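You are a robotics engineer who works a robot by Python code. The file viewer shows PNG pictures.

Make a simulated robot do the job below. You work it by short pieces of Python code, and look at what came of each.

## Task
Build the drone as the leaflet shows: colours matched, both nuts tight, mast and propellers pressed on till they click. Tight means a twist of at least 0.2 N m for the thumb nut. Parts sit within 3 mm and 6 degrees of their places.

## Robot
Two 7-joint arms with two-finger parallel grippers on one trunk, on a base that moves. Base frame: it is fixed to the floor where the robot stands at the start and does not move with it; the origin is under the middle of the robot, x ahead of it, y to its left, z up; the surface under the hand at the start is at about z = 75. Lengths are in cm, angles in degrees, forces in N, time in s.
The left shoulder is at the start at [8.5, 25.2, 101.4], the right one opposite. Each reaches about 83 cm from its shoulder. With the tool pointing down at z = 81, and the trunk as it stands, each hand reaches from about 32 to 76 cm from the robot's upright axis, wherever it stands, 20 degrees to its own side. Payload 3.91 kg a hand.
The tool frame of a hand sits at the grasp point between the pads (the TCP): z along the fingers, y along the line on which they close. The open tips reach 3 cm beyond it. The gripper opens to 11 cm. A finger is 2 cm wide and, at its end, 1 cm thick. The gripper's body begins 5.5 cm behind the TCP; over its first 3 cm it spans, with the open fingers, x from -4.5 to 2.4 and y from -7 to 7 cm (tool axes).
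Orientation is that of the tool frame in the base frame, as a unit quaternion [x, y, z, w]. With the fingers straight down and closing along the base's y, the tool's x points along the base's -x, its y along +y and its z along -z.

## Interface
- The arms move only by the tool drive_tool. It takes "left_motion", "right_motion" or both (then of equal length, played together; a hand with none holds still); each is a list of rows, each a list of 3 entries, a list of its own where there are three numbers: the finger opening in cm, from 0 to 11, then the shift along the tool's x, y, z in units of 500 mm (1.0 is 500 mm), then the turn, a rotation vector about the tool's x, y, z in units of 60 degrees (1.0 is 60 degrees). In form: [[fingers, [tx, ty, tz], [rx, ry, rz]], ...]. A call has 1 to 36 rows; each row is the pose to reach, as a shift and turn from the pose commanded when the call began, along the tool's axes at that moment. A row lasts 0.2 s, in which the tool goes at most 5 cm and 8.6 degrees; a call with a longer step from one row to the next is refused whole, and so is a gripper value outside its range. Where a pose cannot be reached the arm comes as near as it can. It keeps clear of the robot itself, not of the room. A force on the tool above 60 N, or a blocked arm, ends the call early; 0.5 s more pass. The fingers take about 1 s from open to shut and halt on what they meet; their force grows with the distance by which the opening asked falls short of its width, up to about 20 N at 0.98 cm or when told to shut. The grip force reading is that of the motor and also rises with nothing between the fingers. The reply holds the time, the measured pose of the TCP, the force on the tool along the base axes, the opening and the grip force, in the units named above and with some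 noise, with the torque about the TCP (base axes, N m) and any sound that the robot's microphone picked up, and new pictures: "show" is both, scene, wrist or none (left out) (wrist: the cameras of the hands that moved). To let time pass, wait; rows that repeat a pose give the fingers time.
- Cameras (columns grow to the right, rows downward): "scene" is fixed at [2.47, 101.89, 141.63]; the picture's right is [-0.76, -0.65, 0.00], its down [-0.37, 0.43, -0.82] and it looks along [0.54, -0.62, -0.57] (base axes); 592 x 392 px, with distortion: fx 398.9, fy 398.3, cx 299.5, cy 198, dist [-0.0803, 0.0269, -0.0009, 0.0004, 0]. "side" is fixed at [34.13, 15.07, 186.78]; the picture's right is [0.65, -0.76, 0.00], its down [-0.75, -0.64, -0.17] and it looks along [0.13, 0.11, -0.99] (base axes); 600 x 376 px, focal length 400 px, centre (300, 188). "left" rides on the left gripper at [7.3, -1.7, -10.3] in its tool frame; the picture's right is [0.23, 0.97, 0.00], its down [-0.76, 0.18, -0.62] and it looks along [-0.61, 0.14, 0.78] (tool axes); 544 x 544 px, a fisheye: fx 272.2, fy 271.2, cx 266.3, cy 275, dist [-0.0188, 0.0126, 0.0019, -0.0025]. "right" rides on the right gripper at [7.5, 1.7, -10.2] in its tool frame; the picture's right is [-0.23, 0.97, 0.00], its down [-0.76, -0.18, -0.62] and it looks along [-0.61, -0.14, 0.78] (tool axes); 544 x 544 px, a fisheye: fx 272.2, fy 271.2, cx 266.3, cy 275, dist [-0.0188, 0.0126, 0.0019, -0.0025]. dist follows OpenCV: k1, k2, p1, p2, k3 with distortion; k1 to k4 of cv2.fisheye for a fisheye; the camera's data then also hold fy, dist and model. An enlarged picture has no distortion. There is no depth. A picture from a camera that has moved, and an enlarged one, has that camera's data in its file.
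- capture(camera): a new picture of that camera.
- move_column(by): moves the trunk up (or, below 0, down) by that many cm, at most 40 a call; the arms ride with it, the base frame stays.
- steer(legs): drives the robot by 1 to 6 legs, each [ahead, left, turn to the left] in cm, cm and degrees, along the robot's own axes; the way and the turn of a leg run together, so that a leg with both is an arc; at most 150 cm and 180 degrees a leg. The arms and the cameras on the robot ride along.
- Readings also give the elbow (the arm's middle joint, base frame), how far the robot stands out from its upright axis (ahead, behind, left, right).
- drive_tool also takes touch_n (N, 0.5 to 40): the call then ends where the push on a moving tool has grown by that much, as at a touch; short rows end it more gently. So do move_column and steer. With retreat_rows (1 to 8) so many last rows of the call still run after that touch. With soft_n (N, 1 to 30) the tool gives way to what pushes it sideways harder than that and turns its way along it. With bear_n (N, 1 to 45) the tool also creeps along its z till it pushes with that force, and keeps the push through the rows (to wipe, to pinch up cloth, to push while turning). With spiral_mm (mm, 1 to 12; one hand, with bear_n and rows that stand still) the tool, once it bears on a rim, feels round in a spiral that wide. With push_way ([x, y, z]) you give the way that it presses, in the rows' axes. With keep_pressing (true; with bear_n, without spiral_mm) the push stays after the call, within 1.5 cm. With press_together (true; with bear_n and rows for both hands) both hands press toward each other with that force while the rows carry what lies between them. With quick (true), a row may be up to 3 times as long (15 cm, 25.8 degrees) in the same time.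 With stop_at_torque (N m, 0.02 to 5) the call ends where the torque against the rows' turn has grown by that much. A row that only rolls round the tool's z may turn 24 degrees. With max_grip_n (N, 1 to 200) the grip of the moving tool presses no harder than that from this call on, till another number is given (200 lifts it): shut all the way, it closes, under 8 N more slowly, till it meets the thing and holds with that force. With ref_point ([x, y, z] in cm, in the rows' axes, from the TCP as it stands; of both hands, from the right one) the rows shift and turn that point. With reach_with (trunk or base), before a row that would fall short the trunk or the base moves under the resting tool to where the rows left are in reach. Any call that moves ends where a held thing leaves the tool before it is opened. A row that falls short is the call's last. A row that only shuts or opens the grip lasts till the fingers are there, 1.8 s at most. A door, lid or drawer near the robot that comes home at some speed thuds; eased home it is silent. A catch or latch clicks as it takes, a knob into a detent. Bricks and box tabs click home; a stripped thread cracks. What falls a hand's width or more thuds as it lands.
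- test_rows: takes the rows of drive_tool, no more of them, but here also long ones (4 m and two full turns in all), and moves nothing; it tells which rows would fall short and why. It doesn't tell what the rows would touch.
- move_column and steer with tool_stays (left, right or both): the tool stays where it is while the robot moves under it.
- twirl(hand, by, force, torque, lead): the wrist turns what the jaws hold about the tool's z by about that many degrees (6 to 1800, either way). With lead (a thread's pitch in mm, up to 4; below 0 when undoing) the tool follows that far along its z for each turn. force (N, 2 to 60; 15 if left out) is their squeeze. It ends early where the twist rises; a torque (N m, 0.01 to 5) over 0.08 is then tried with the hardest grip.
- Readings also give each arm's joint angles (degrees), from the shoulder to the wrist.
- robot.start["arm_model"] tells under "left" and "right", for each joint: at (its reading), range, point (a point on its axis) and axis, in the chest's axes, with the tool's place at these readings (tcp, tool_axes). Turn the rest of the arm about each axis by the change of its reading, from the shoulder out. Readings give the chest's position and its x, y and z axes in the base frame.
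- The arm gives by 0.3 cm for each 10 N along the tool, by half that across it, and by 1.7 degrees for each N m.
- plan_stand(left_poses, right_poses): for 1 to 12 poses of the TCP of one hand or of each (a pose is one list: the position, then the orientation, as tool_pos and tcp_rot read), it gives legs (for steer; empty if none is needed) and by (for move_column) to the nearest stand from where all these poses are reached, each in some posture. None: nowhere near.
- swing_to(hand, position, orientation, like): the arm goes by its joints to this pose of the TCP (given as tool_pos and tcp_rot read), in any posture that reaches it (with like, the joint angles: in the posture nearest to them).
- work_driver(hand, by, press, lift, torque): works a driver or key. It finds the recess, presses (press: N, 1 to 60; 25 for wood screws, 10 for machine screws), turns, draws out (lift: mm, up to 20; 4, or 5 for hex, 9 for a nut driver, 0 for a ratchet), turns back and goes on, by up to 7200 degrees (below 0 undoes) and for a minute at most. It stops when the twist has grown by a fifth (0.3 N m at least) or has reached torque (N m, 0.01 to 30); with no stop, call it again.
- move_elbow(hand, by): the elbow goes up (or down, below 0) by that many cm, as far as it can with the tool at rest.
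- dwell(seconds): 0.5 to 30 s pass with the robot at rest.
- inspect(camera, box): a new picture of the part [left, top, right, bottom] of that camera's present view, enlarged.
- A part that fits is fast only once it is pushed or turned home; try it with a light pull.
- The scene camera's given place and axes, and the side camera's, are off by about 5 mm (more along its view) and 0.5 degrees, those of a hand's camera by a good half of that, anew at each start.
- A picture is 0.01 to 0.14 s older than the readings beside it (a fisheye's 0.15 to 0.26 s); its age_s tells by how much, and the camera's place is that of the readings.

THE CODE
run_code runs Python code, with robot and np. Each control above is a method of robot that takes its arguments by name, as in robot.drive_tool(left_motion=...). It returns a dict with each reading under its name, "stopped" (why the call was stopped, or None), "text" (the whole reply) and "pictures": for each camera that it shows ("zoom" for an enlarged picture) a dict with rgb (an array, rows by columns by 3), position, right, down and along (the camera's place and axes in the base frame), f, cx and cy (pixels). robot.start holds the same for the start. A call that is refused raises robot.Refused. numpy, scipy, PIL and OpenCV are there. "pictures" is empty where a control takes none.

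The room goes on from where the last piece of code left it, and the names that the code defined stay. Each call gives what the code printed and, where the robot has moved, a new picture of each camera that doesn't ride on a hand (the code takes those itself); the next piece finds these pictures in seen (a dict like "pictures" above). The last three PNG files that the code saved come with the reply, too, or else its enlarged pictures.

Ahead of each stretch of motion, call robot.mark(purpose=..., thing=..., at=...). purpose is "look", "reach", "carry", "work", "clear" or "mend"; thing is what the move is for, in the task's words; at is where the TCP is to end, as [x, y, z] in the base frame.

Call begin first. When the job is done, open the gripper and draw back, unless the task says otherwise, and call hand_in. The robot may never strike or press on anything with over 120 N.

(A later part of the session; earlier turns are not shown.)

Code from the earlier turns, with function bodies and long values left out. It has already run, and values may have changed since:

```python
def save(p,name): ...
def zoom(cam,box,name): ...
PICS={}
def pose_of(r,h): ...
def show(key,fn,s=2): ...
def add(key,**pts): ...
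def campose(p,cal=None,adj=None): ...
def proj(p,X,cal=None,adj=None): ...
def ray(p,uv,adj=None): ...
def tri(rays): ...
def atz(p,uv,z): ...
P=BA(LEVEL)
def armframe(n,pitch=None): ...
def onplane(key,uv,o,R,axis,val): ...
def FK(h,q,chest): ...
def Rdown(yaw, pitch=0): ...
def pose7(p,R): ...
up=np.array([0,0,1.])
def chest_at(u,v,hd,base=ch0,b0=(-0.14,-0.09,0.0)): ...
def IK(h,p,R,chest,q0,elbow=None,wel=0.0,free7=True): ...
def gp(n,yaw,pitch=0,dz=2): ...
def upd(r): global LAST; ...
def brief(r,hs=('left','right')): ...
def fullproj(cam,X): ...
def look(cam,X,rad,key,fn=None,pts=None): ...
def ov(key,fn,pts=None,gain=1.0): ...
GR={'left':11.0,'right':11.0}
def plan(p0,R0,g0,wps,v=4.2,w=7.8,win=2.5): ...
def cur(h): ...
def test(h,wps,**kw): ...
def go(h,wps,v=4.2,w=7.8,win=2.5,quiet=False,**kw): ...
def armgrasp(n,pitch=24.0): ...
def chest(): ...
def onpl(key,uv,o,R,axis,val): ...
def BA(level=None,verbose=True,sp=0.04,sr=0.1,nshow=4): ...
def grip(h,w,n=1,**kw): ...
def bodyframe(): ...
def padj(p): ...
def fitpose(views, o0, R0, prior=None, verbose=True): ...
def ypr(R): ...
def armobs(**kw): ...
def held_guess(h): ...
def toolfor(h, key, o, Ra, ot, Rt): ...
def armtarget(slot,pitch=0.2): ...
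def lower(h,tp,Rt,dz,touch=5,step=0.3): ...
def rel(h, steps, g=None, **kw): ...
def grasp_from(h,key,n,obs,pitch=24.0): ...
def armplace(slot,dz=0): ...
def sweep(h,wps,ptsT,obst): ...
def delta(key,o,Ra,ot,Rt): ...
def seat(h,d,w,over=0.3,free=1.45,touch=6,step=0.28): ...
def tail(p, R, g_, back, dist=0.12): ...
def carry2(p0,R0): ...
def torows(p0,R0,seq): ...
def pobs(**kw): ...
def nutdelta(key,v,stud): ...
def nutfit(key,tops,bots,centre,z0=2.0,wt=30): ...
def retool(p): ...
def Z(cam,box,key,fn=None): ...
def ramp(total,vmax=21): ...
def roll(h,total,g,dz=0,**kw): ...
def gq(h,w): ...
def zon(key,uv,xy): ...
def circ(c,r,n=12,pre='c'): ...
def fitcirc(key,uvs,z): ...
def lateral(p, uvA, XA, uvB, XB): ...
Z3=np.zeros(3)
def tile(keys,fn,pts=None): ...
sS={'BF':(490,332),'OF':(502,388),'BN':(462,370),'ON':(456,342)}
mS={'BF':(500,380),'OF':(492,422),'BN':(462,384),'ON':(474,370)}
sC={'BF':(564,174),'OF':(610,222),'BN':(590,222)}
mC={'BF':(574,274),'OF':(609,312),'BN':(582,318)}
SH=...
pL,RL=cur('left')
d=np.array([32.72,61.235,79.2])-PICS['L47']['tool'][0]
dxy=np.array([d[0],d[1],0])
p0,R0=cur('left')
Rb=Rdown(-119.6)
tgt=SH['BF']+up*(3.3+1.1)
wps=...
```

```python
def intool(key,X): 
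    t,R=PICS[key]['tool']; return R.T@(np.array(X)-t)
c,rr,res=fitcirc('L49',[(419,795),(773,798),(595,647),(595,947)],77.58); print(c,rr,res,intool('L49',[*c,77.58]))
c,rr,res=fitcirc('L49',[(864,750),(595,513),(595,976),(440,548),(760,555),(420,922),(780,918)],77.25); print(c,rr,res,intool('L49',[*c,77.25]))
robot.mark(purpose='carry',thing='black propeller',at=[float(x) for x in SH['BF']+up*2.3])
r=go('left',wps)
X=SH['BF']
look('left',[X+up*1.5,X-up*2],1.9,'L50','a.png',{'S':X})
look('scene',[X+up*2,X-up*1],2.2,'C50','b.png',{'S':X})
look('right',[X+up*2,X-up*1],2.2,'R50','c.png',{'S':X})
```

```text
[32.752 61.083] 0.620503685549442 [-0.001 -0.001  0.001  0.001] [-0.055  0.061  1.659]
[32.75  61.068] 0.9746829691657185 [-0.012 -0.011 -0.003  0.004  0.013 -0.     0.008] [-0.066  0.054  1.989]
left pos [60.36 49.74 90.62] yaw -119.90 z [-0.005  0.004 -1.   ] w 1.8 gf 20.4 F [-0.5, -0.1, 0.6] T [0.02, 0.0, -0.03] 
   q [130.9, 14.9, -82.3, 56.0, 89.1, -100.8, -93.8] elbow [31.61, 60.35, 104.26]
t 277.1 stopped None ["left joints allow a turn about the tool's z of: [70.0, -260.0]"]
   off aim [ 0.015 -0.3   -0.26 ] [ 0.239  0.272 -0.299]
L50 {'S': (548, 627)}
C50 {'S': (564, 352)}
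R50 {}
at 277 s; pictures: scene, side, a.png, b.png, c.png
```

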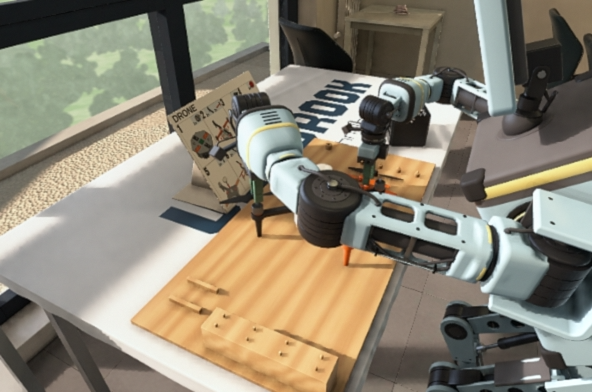

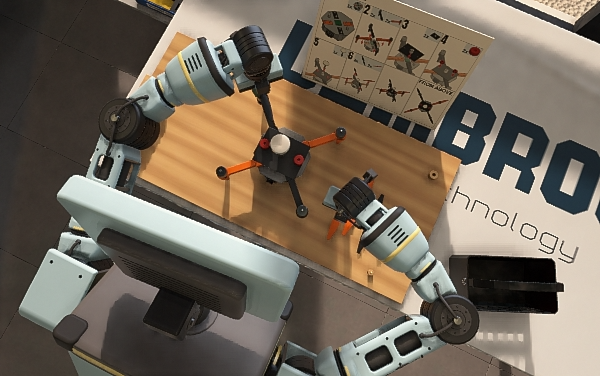

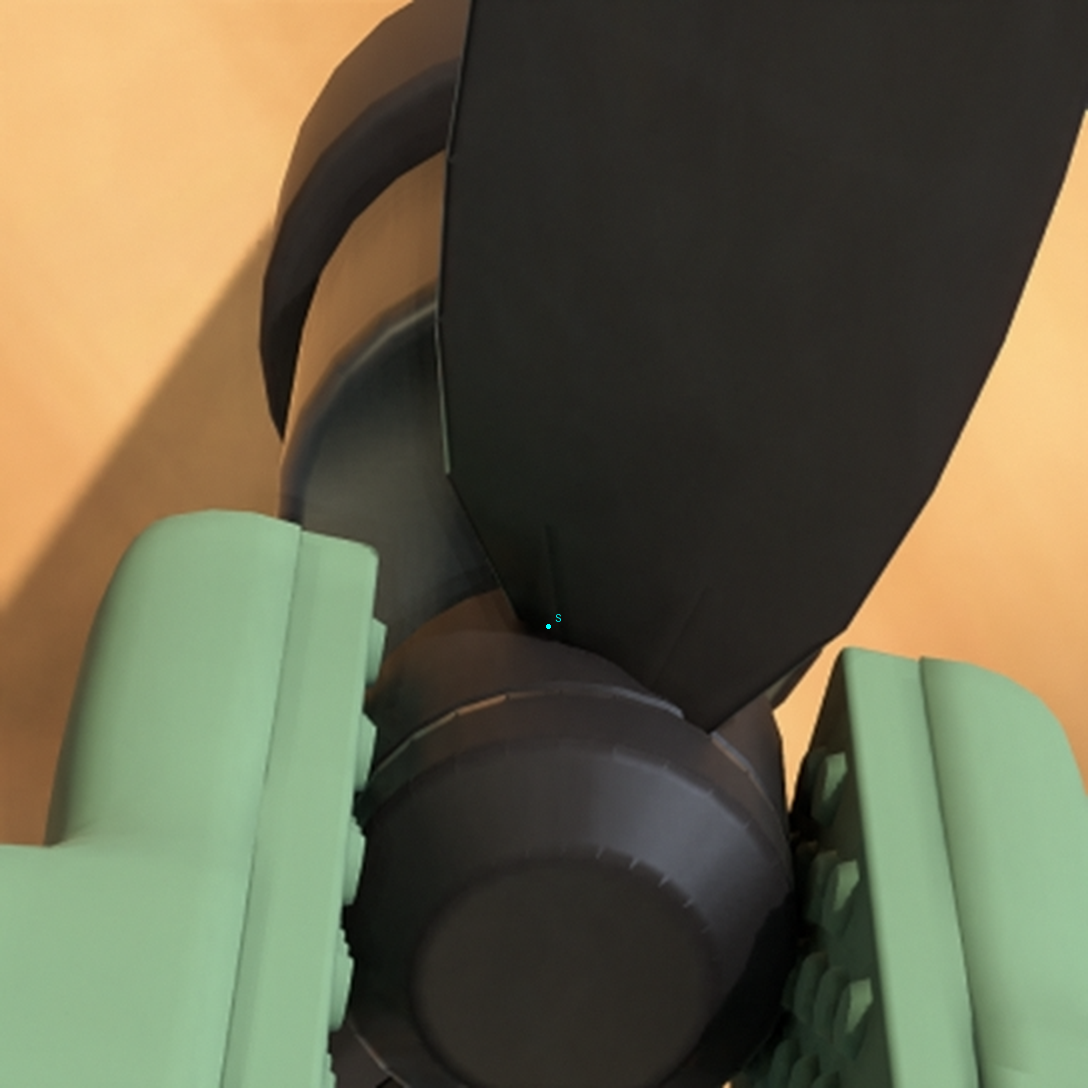

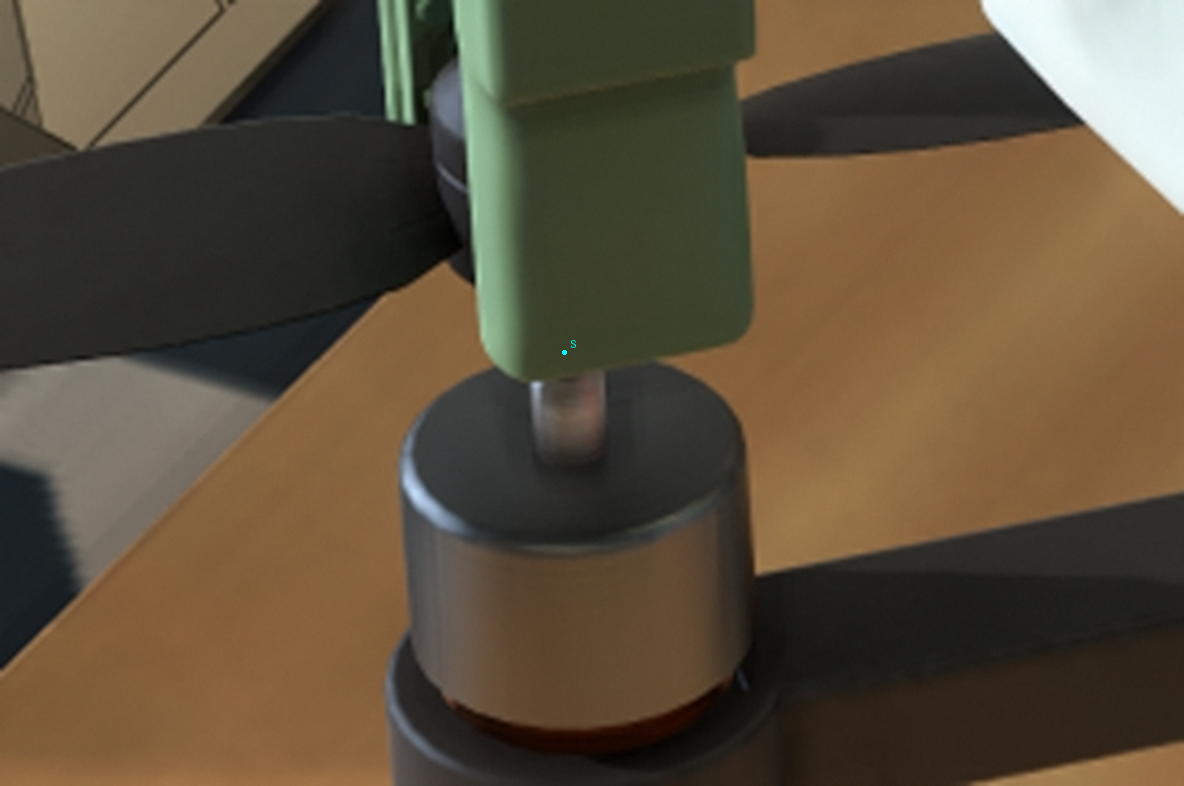

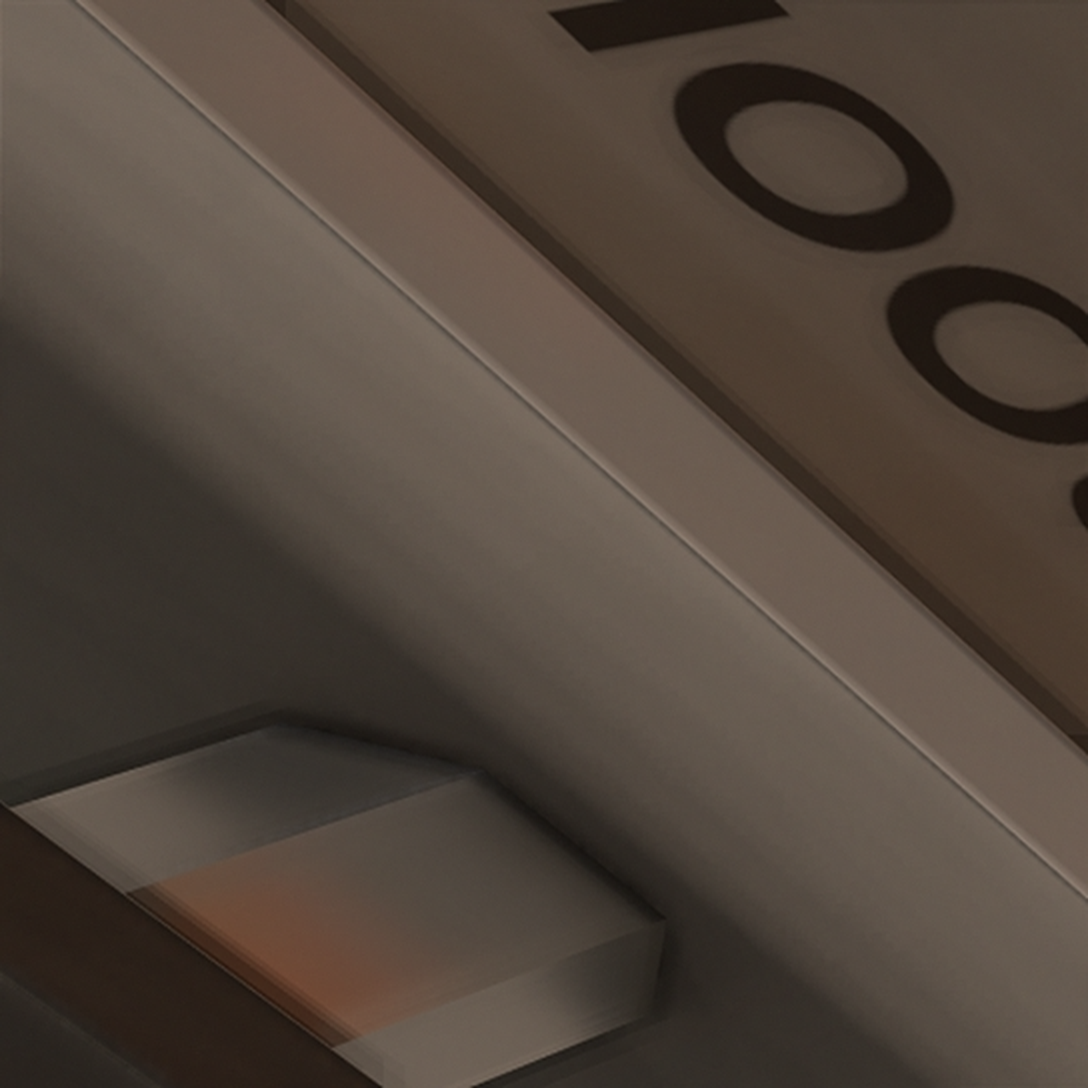

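```python
def sil(key,uv,c):
    # signed horizontal distance from the ray's vertical plane to the axis at c, and the plane's normal
    o,d=ray(PICS[key],uv); t=d[:2]/np.linalg.norm(d[:2]); n=np.array([-t[1],t[0]]); return n@(np.array(c[:2])-o[:2]),n
X=SH['BF']
for uv in [(400,470),(411,640),(747,460),(756,600),(531,400),(606,400),(431,110),(437,180),(449,262)]: print('scene',uv,sil('C50',uv,X))
for uv in [(280,490),(284,440),(297,360)]: print('hand',uv,sil('L50',uv,X))
print('hub top',fitcirc('L50',[(411,985),(721,990),(566,858),(455,898),(678,900),(450,1072),(680,1074)],PICS['L50']['tool'][0][2]-1.659))
print('hub rim',fitcirc('L50',[(796,905),(570,738),(430,775),(710,778),(352,1025),(390,1080),(770,1045)],PICS['L50']['tool'][0][2]-1.989))
t,R=PICS['L50']['tool']; print(t, t+R@np.array([-0.06,0.057,1.659]), t+R@np.array([-0.06,0.057,3.33]))
for z in (85.3,85.4,85.5): print('motor',z,fitcirc('L50',[(435,285),(380,318),(330,368),(298,420),(281,490),(812,657),(778,708)],z))
ov('L50','a.png',{**circ(X-up*1.08,1.4,24,'m'),**circ(X-up*2.8,1.4,24,'b')},gain=1.5)
```

```text
scene (400, 470) (np.float64(-1.370492405873214), array([0.651, 0.759]))
scene (411, 640) (np.float64(-1.392187263868107), array([0.65, 0.76]))
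scene (747, 460) (np.float64(1.3969613648505834), array([0.677, 0.736]))
scene (756, 600) (np.float64(1.4016288750594157), array([0.677, 0.736]))
scene (531, 400) (np.float64(-0.29008881160598926), array([0.661, 0.75 ]))
scene (606, 400) (np.float64(0.30465404055752465), array([0.667, 0.745]))
scene (431, 110) (np.float64(-0.9043038027271807), array([0.655, 0.755]))
scene (437, 180) (np.float64(-0.8996442197504858), array([0.655, 0.755]))
scene (449, 262) (np.float64(-0.8551518040483592), array([0.656, 0.755]))
hand (280, 490) (np.float64(1.2979036273864604), array([ 0.876, -0.482]))
hand (284, 440) (np.float64(1.3187988220055253), array([ 0.875, -0.485]))
hand (297, 360) (np.float64(1.3221607680827403), array([ 0.874, -0.485]))
hub top (array([60.362, 49.746]), np.float64(0.6158711149375602), array([ 0.005,  0.007, -0.002, -0.003, -0.001, -0.002, -0.005]))
hub rim (array([60.354, 49.739]), np.float64(0.969152306893808), array([-0.01 ,  0.001, -0.005,  0.011, -0.008,  0.01 ,  0.   ]))
[60.331 49.838 90.778] [60.351 49.767 89.119] [60.35  49.777 87.448]
motor 85.3 (array([60.37 , 49.906]), np.float64(1.3890802242808165), array([ 0.   ,  0.001,  0.001,  0.005, -0.008, -0.014,  0.014]))
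motor 85.4 (array([60.385, 49.951]), np.float64(1.3803290753987933), array([ 0.   ,  0.001,  0.001,  0.005, -0.008, -0.014,  0.014]))
motor 85.5 (array([60.4  , 49.996]), np.float64(1.371577926520011), array([ 0.   ,  0.001,  0.001,  0.005, -0.008, -0.014,  0.014]))
L50 {'m0': (835, 443), 'm1': (805, 376), 'm2': (757, 317), 'm3': (694, 273), 'm4': (619, 245), 'm5': (539, 237), 'm6': (460, 250), 'm7': (388, 282), 'm8': (329, 331), 'm9': (286, 392), 'm10': (263, 460), 'm11': (260, 531), 'm12': (276, 600), 'm13': (311, 662), 'm14': (360, 714), 'm15': (421, 752), 'm16': (490, 775), 'm17': (562, 781), 'm18': (634, 771), 'm19': (701, 744), 'm20': (759, 703), 'm21': (804, 648), 'm22': (833, 584), 'm23': (844, 514), 'b0': (818, 302), 'b1': (790, 238), 'b2': (746, 183), 'b3': (687, 140), 'b4': (618, 114), 'b5': (544, 107), 'b6': (471, 119), 'b7': (405, 149), 'b8': (350, 195), 'b9': (310, 253), 'b10': (289, 318), 'b11': (285, 386), 'b12': (300, 452), 'b13': (332, 511), 'b14': (378, 560), 'b15': (434, 596), 'b16': (498, 618), 'b17': (566, 624), 'b18': (632, 614), 'b19': (694, 589), 'b20': (748, 549), 'b21': (790, 497), 'b22': (817, 436), 'b23': (826, 370)}
at 277 s; pictures: a.png
```

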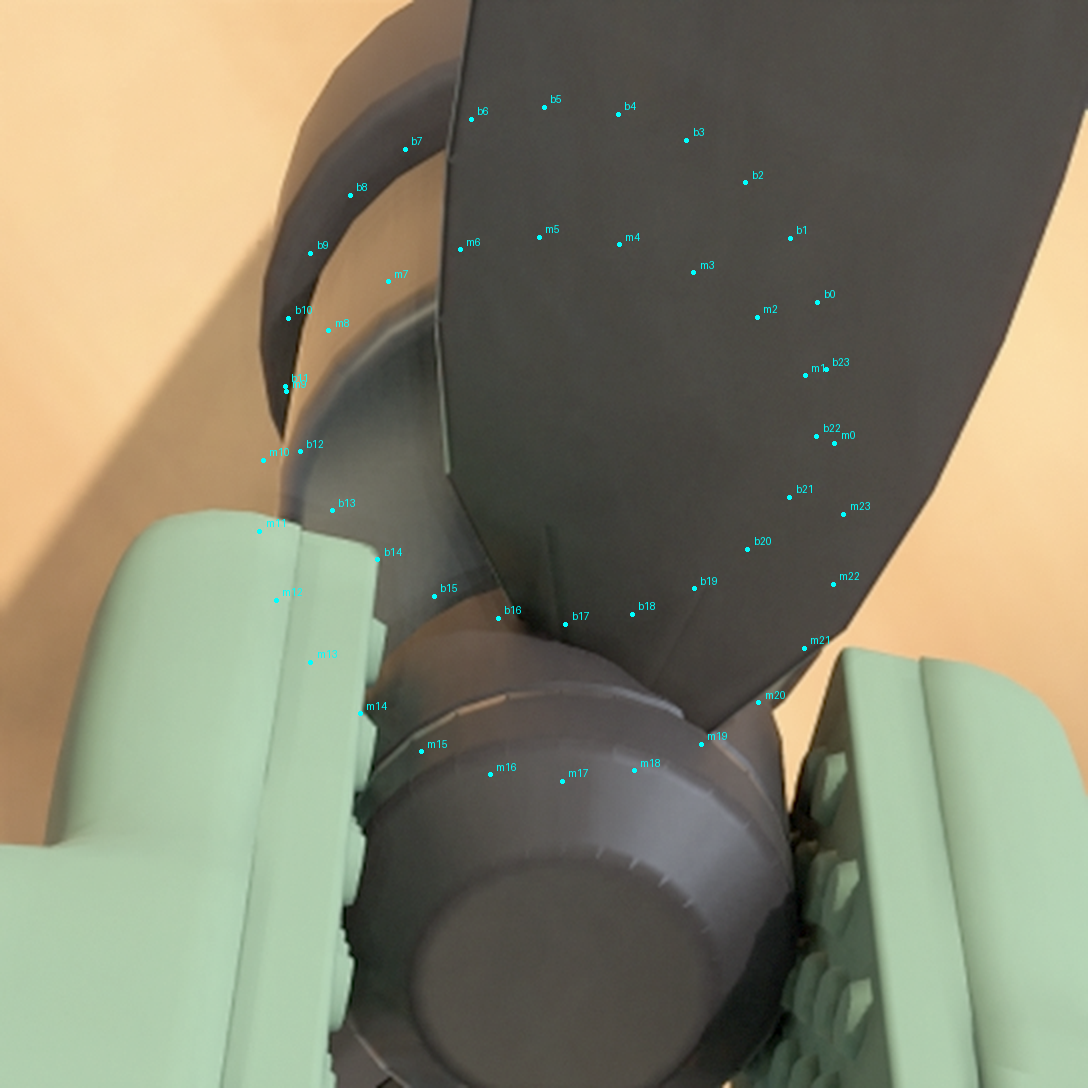

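```python
look('scene',[P['p4']-up*0.8,P['p3']-up*0.8],1.5,'C50p','a.png',['p3','p4'])
look('scene',[SH['BF']+up*1.8],1.3,'C50z'); ov('C50z','b.png',None,gain=1.6)
```

```text
C50p {'p3': (400, 344), 'p4': (794, 188)}
at 277 s; pictures: a.png, b.png
```

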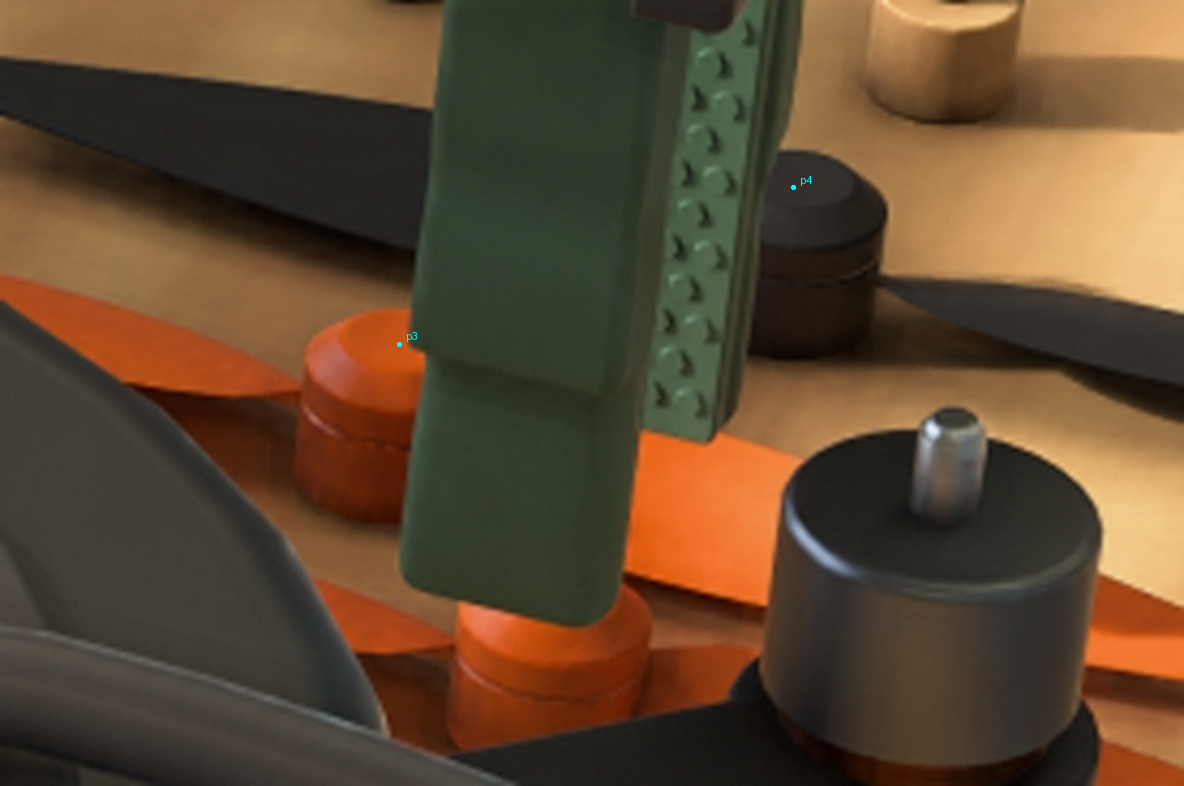

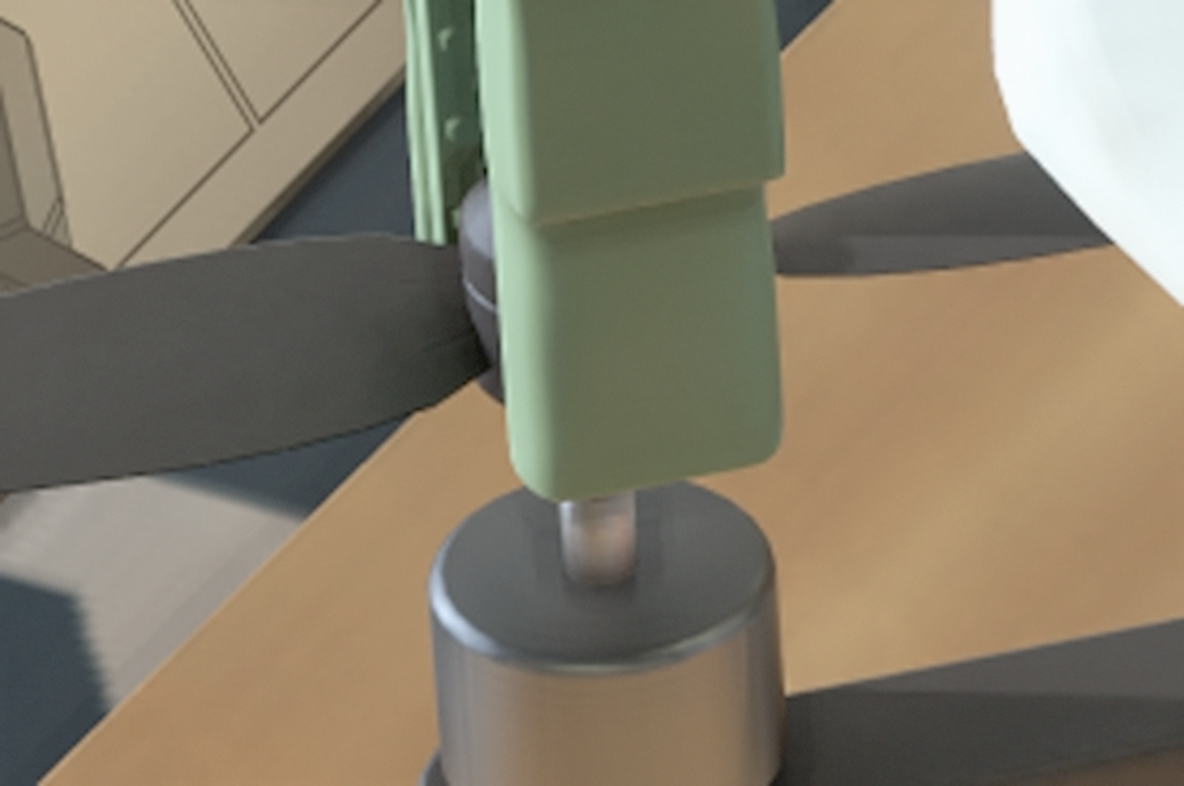

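```python
print([sil('C50p',uv,P['p2'])[0] for uv in [(456,630),(652,632),(448,715)]], [sil('C50p',uv,SH['BN'])[0] for uv in [(780,515),(1102,545)]])
print([sil('C50z',uv,SH['BF'])[0] for uv in [(459,235),(465,290),(429,595),(440,750),(776,580),(784,690),(559,510),(635,510)]])
print(zon('C50z',(465,283),SH['BF'][:2]+0.95*np.array([0.655,0.755])))
```

```text
[np.float64(-0.8829609759612909), np.float64(1.022586033314194), np.float64(-0.867084188246917)] [np.float64(-1.38031728098784), np.float64(1.398416995857075)]
[np.float64(-0.9199832167743378), np.float64(-0.9063467846713562), np.float64(-1.3786993435501758), np.float64(-1.390781119863705), np.float64(1.3919746936517732), np.float64(1.4030714449522952), np.float64(-0.2972367331132341), np.float64(0.30508957985894547)]
[60.936 50.721 88.384]
at 277 s; pictures: none, as the robot has not moved
```

```python
robot.mark(purpose='work',thing='black propeller',at=[60.3,49.9,88.85])
r=seat('left',np.array([-0.034,0.083,-1.93]),Z3,over=0.35,free=1.3,touch=7,step=0.28)
X=SH['BF']
look('left',[X+up*0.5,X-up*2],1.9,'L51','a.png',{'S':X})
look('scene',[X+up*0.5],1.6,'C51'); ov('C51','b.png',{'S':X},gain=1.5)
```

```text
left pos [60.4  49.96 88.68] yaw -119.84 z [-0.003  0.001 -1.   ] w 1.8 gf 19.9 F [1.0, 1.0, 7.0] T [-0.02, 0.07, 0.0] 
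   q [129.0, 15.6, -82.3, 57.4, 88.1, -99.2, -93.2] elbow [31.88, 60.9, 103.0]
t 278.9 stopped None ["left joints allow a turn about the tool's z of: [70.0, -260.0]", 'heard: snap']
   moved [ 0.04  0.22 -1.94]
L51 {'S': (588, 679)}
C51 {'S': (564, 352)}
at 279 s; pictures: scene, side, a.png, b.png
```

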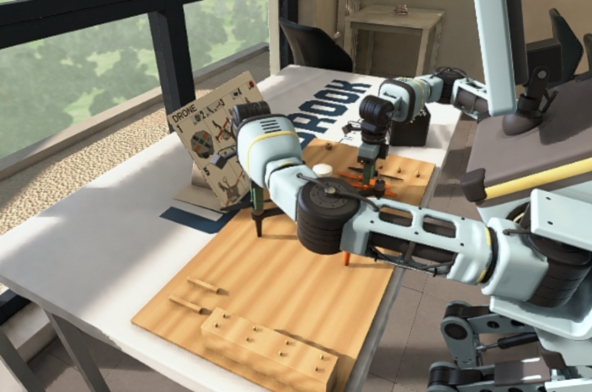

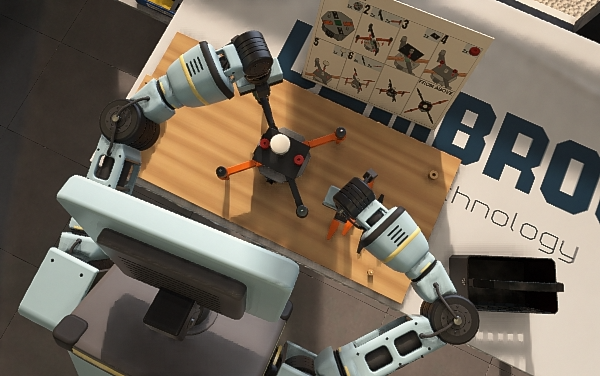

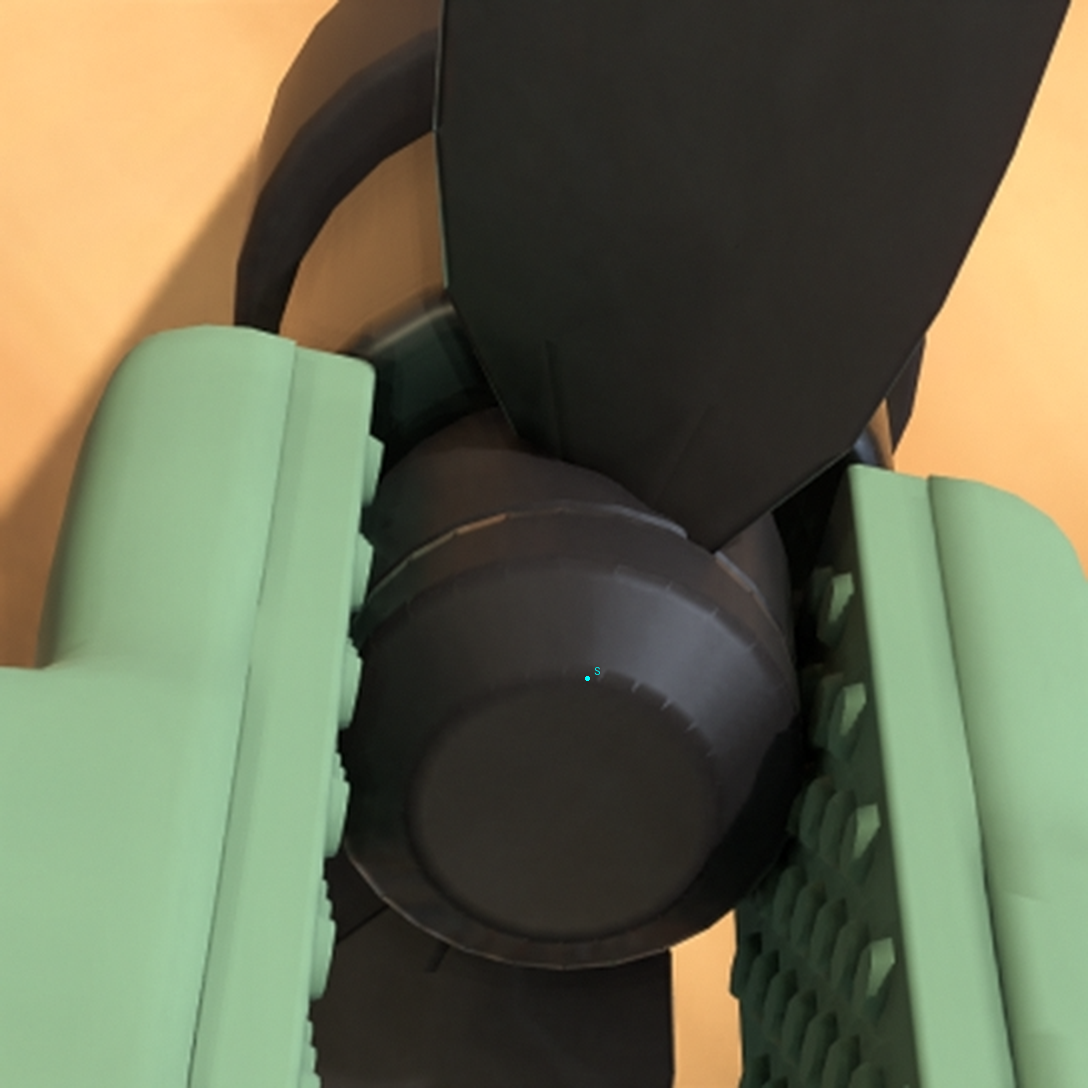

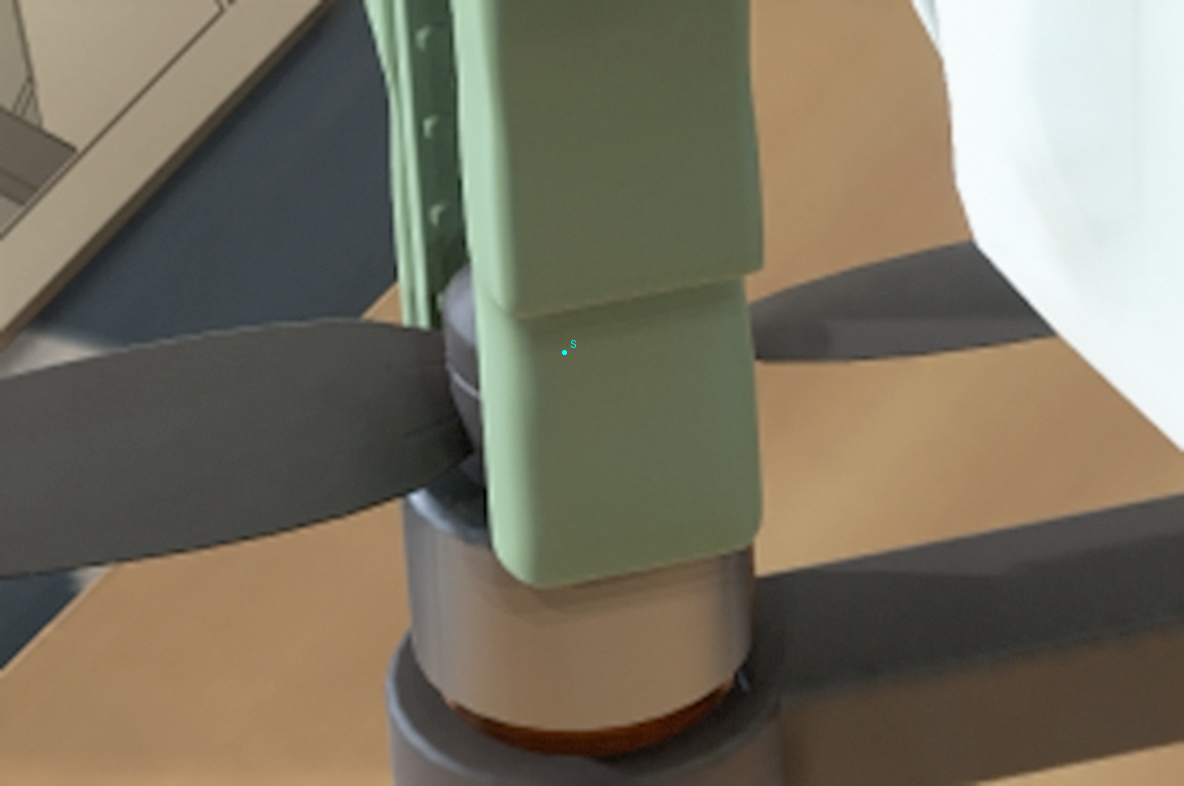

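```python
r=rel('left',[(up*0.38,Z3)]*4)
print([l for l in r['text'].split('\n') if 'mean' in l or 'heard' in l])
look('scene',[X+up*0.5],1.6,'C52'); ov('C52','b.png',{'S':X},gain=1.5)
```

```text
left pos [60.4  49.96 88.68] yaw -119.84 z [-0.004  0.002 -1.   ] w 1.8 gf 20.2 F [0.0, 0.4, 0.8] T [-0.02, -0.02, 0.03] 
   q [129.0, 15.6, -82.3, 57.3, 88.1, -99.3, -93.3] elbow [31.94, 61.11, 102.91]
t 279.8 stopped None ["left joints allow a turn about the tool's z of: [70.0, -260.0]"]
   moved [0. 0. 0.]
['left_mean force: [0.48, 0.36, 0.94]', 'right_mean force: [-0.08, -0.05, 0.16]']
C52 {'S': (564, 352)}
at 280 s; pictures: scene, side, b.png
```

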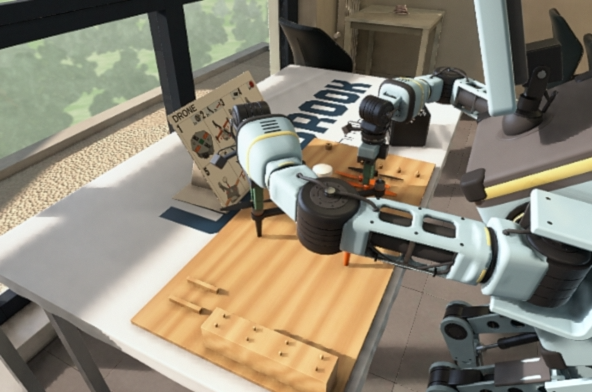

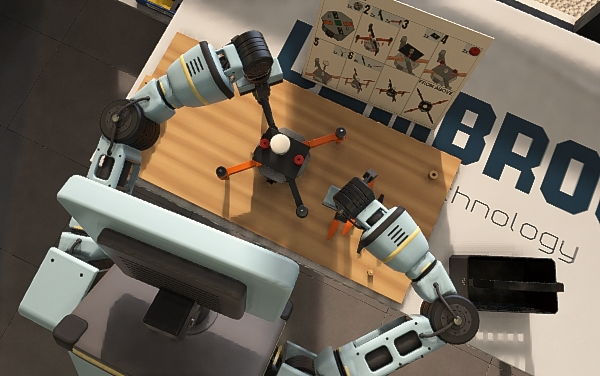

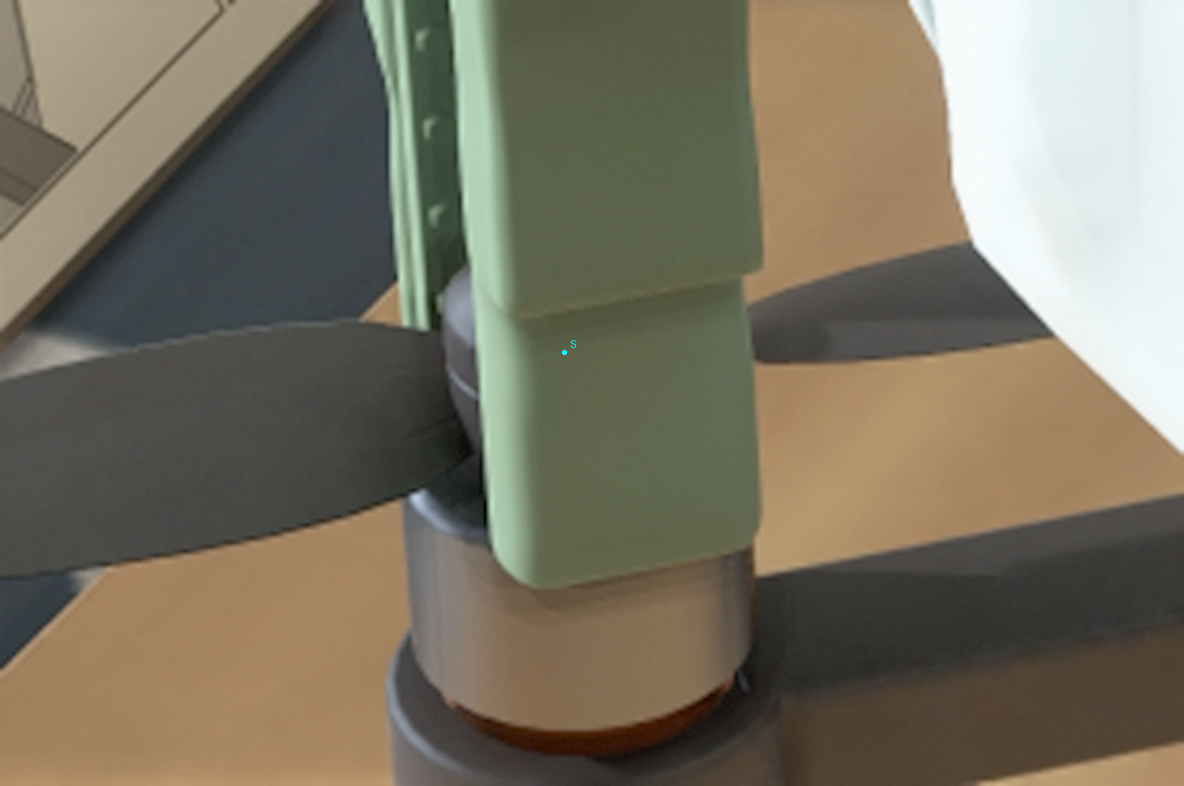

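```python
r=rel('left',[(up*0.19,Z3)]*3)
print([l for l in r['text'].split('\n') if 'mean' in l or 'heard' in l])
look('scene',[X+up*0.5],1.6,'C53'); ov('C53','b.png',{'S':X},gain=1.5)
```

```text
left pos [60.41 49.95 88.69] yaw -119.84 z [-0.004  0.002 -1.   ] w 1.8 gf 20.4 F [-0.9, -0.4, -4.8] T [-0.04, -0.03, 0.04] 
   q [129.0, 15.6, -82.2, 57.3, 88.1, -99.4, -93.3] elbow [31.94, 61.11, 102.91]
t 280.5 stopped None ["left joints allow a turn about the tool's z of: [70.0, -260.0]"]
   moved [ 0.01 -0.01  0.01]
['left_mean force: [-0.37, -0.23, -3.83]', 'right_mean force: [0.24, 0.1, 0.23]']
C53 {'S': (564, 352)}
at 281 s; pictures: scene, side, b.png
```

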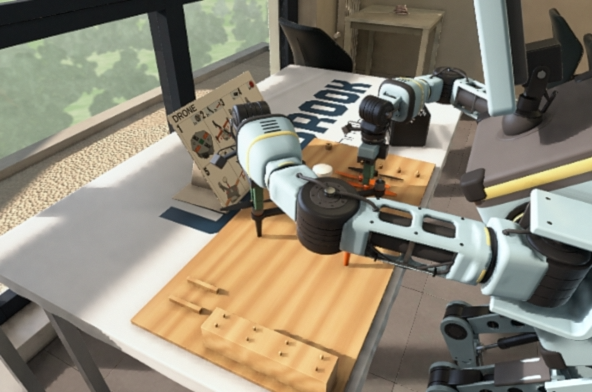

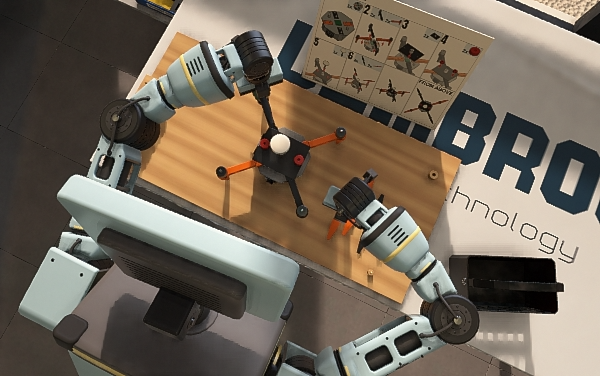

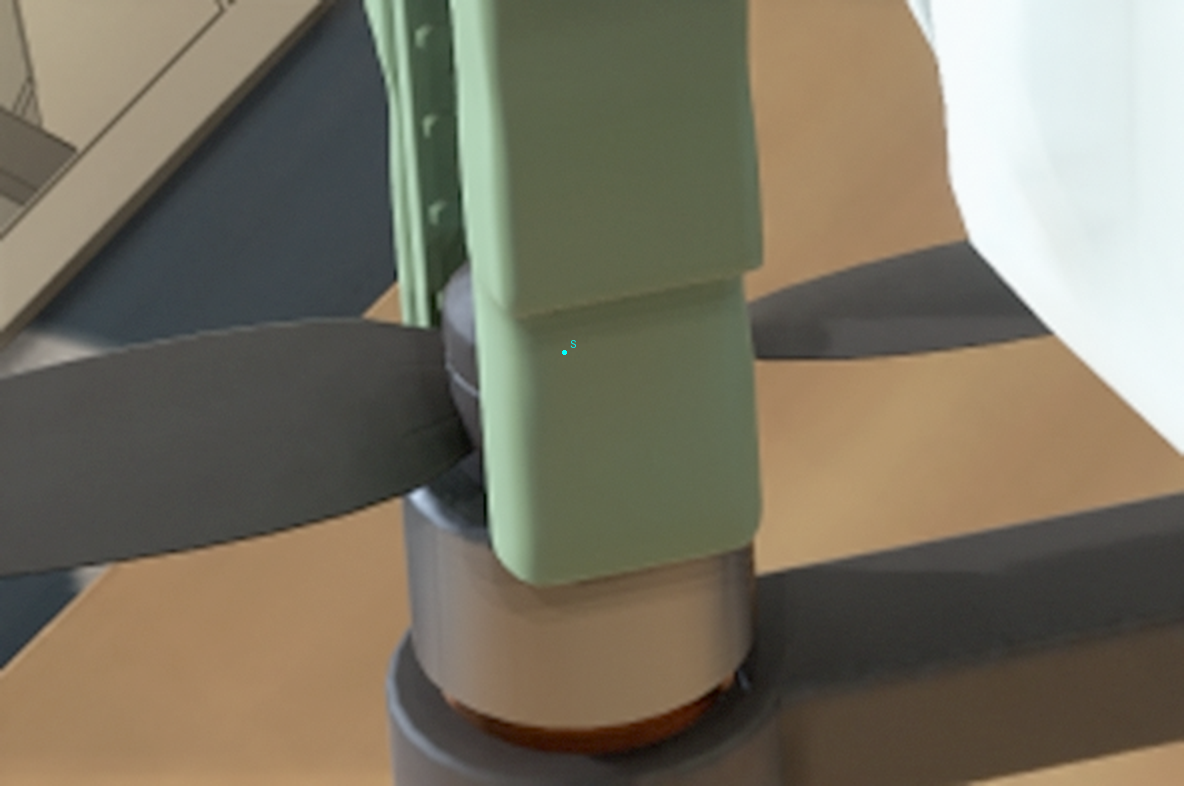

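```python
p0,R0=cur('left'); rest=np.array([38.,84.,97.])
wps=[(p0+up*4.5,R0,3.0,2.5),(p0+np.array([-3,5,8]),Rdown(-112),4.0),(rest,Rdown(-55),6.0)]
GR['left']=3.0; t_=test('left',wps); GR['left']=0.
assert 'every row' in t_['text']
robot.mark(purpose='clear',thing='black propeller',at=[float(x) for x in rest])
r=gq('left',3.0); print(r['left_width'],r['stopped'],[l for l in r['text'].split('\n') if 'heard' in l])
r=go('left',wps)
look('scene',[X+up*0.5],9,'C54'); ov('C54','b.png',{'S':X},gain=1.2)
look('right',[P['p2']],3.5,'R54','a.png',['p2','p3'])
look('scene',[SH['ON']],2.6,'C54ON','c.png',SH)
```

```text
15 rows: every row is in reach
3.01 None []
left pos [37.59 83.87 97.28] yaw -54.77 z [ 0.006 -0.005 -1.   ] w 5.94 gf 0.1 F [-0.4, -0.2, -0.4] T [0.0, -0.01, 0.01] 
   q [140.9, 66.0, -83.9, 75.7, 91.6, -110.8, -59.6] elbow [9.1, 78.69, 105.12]
t 285.1 stopped None ["left joints allow a turn about the tool's z of: [110.0, -230.0]"]
   off aim [-0.41 -0.13  0.28] [-0.313 -0.354  0.23 ]
C54 {'S': (587, 394)}
R54 {'p2': (525, 564)}
C54ON {'ON': (554, 307)}
at 285 s; pictures: scene, side, b.png, a.png, c.png
```

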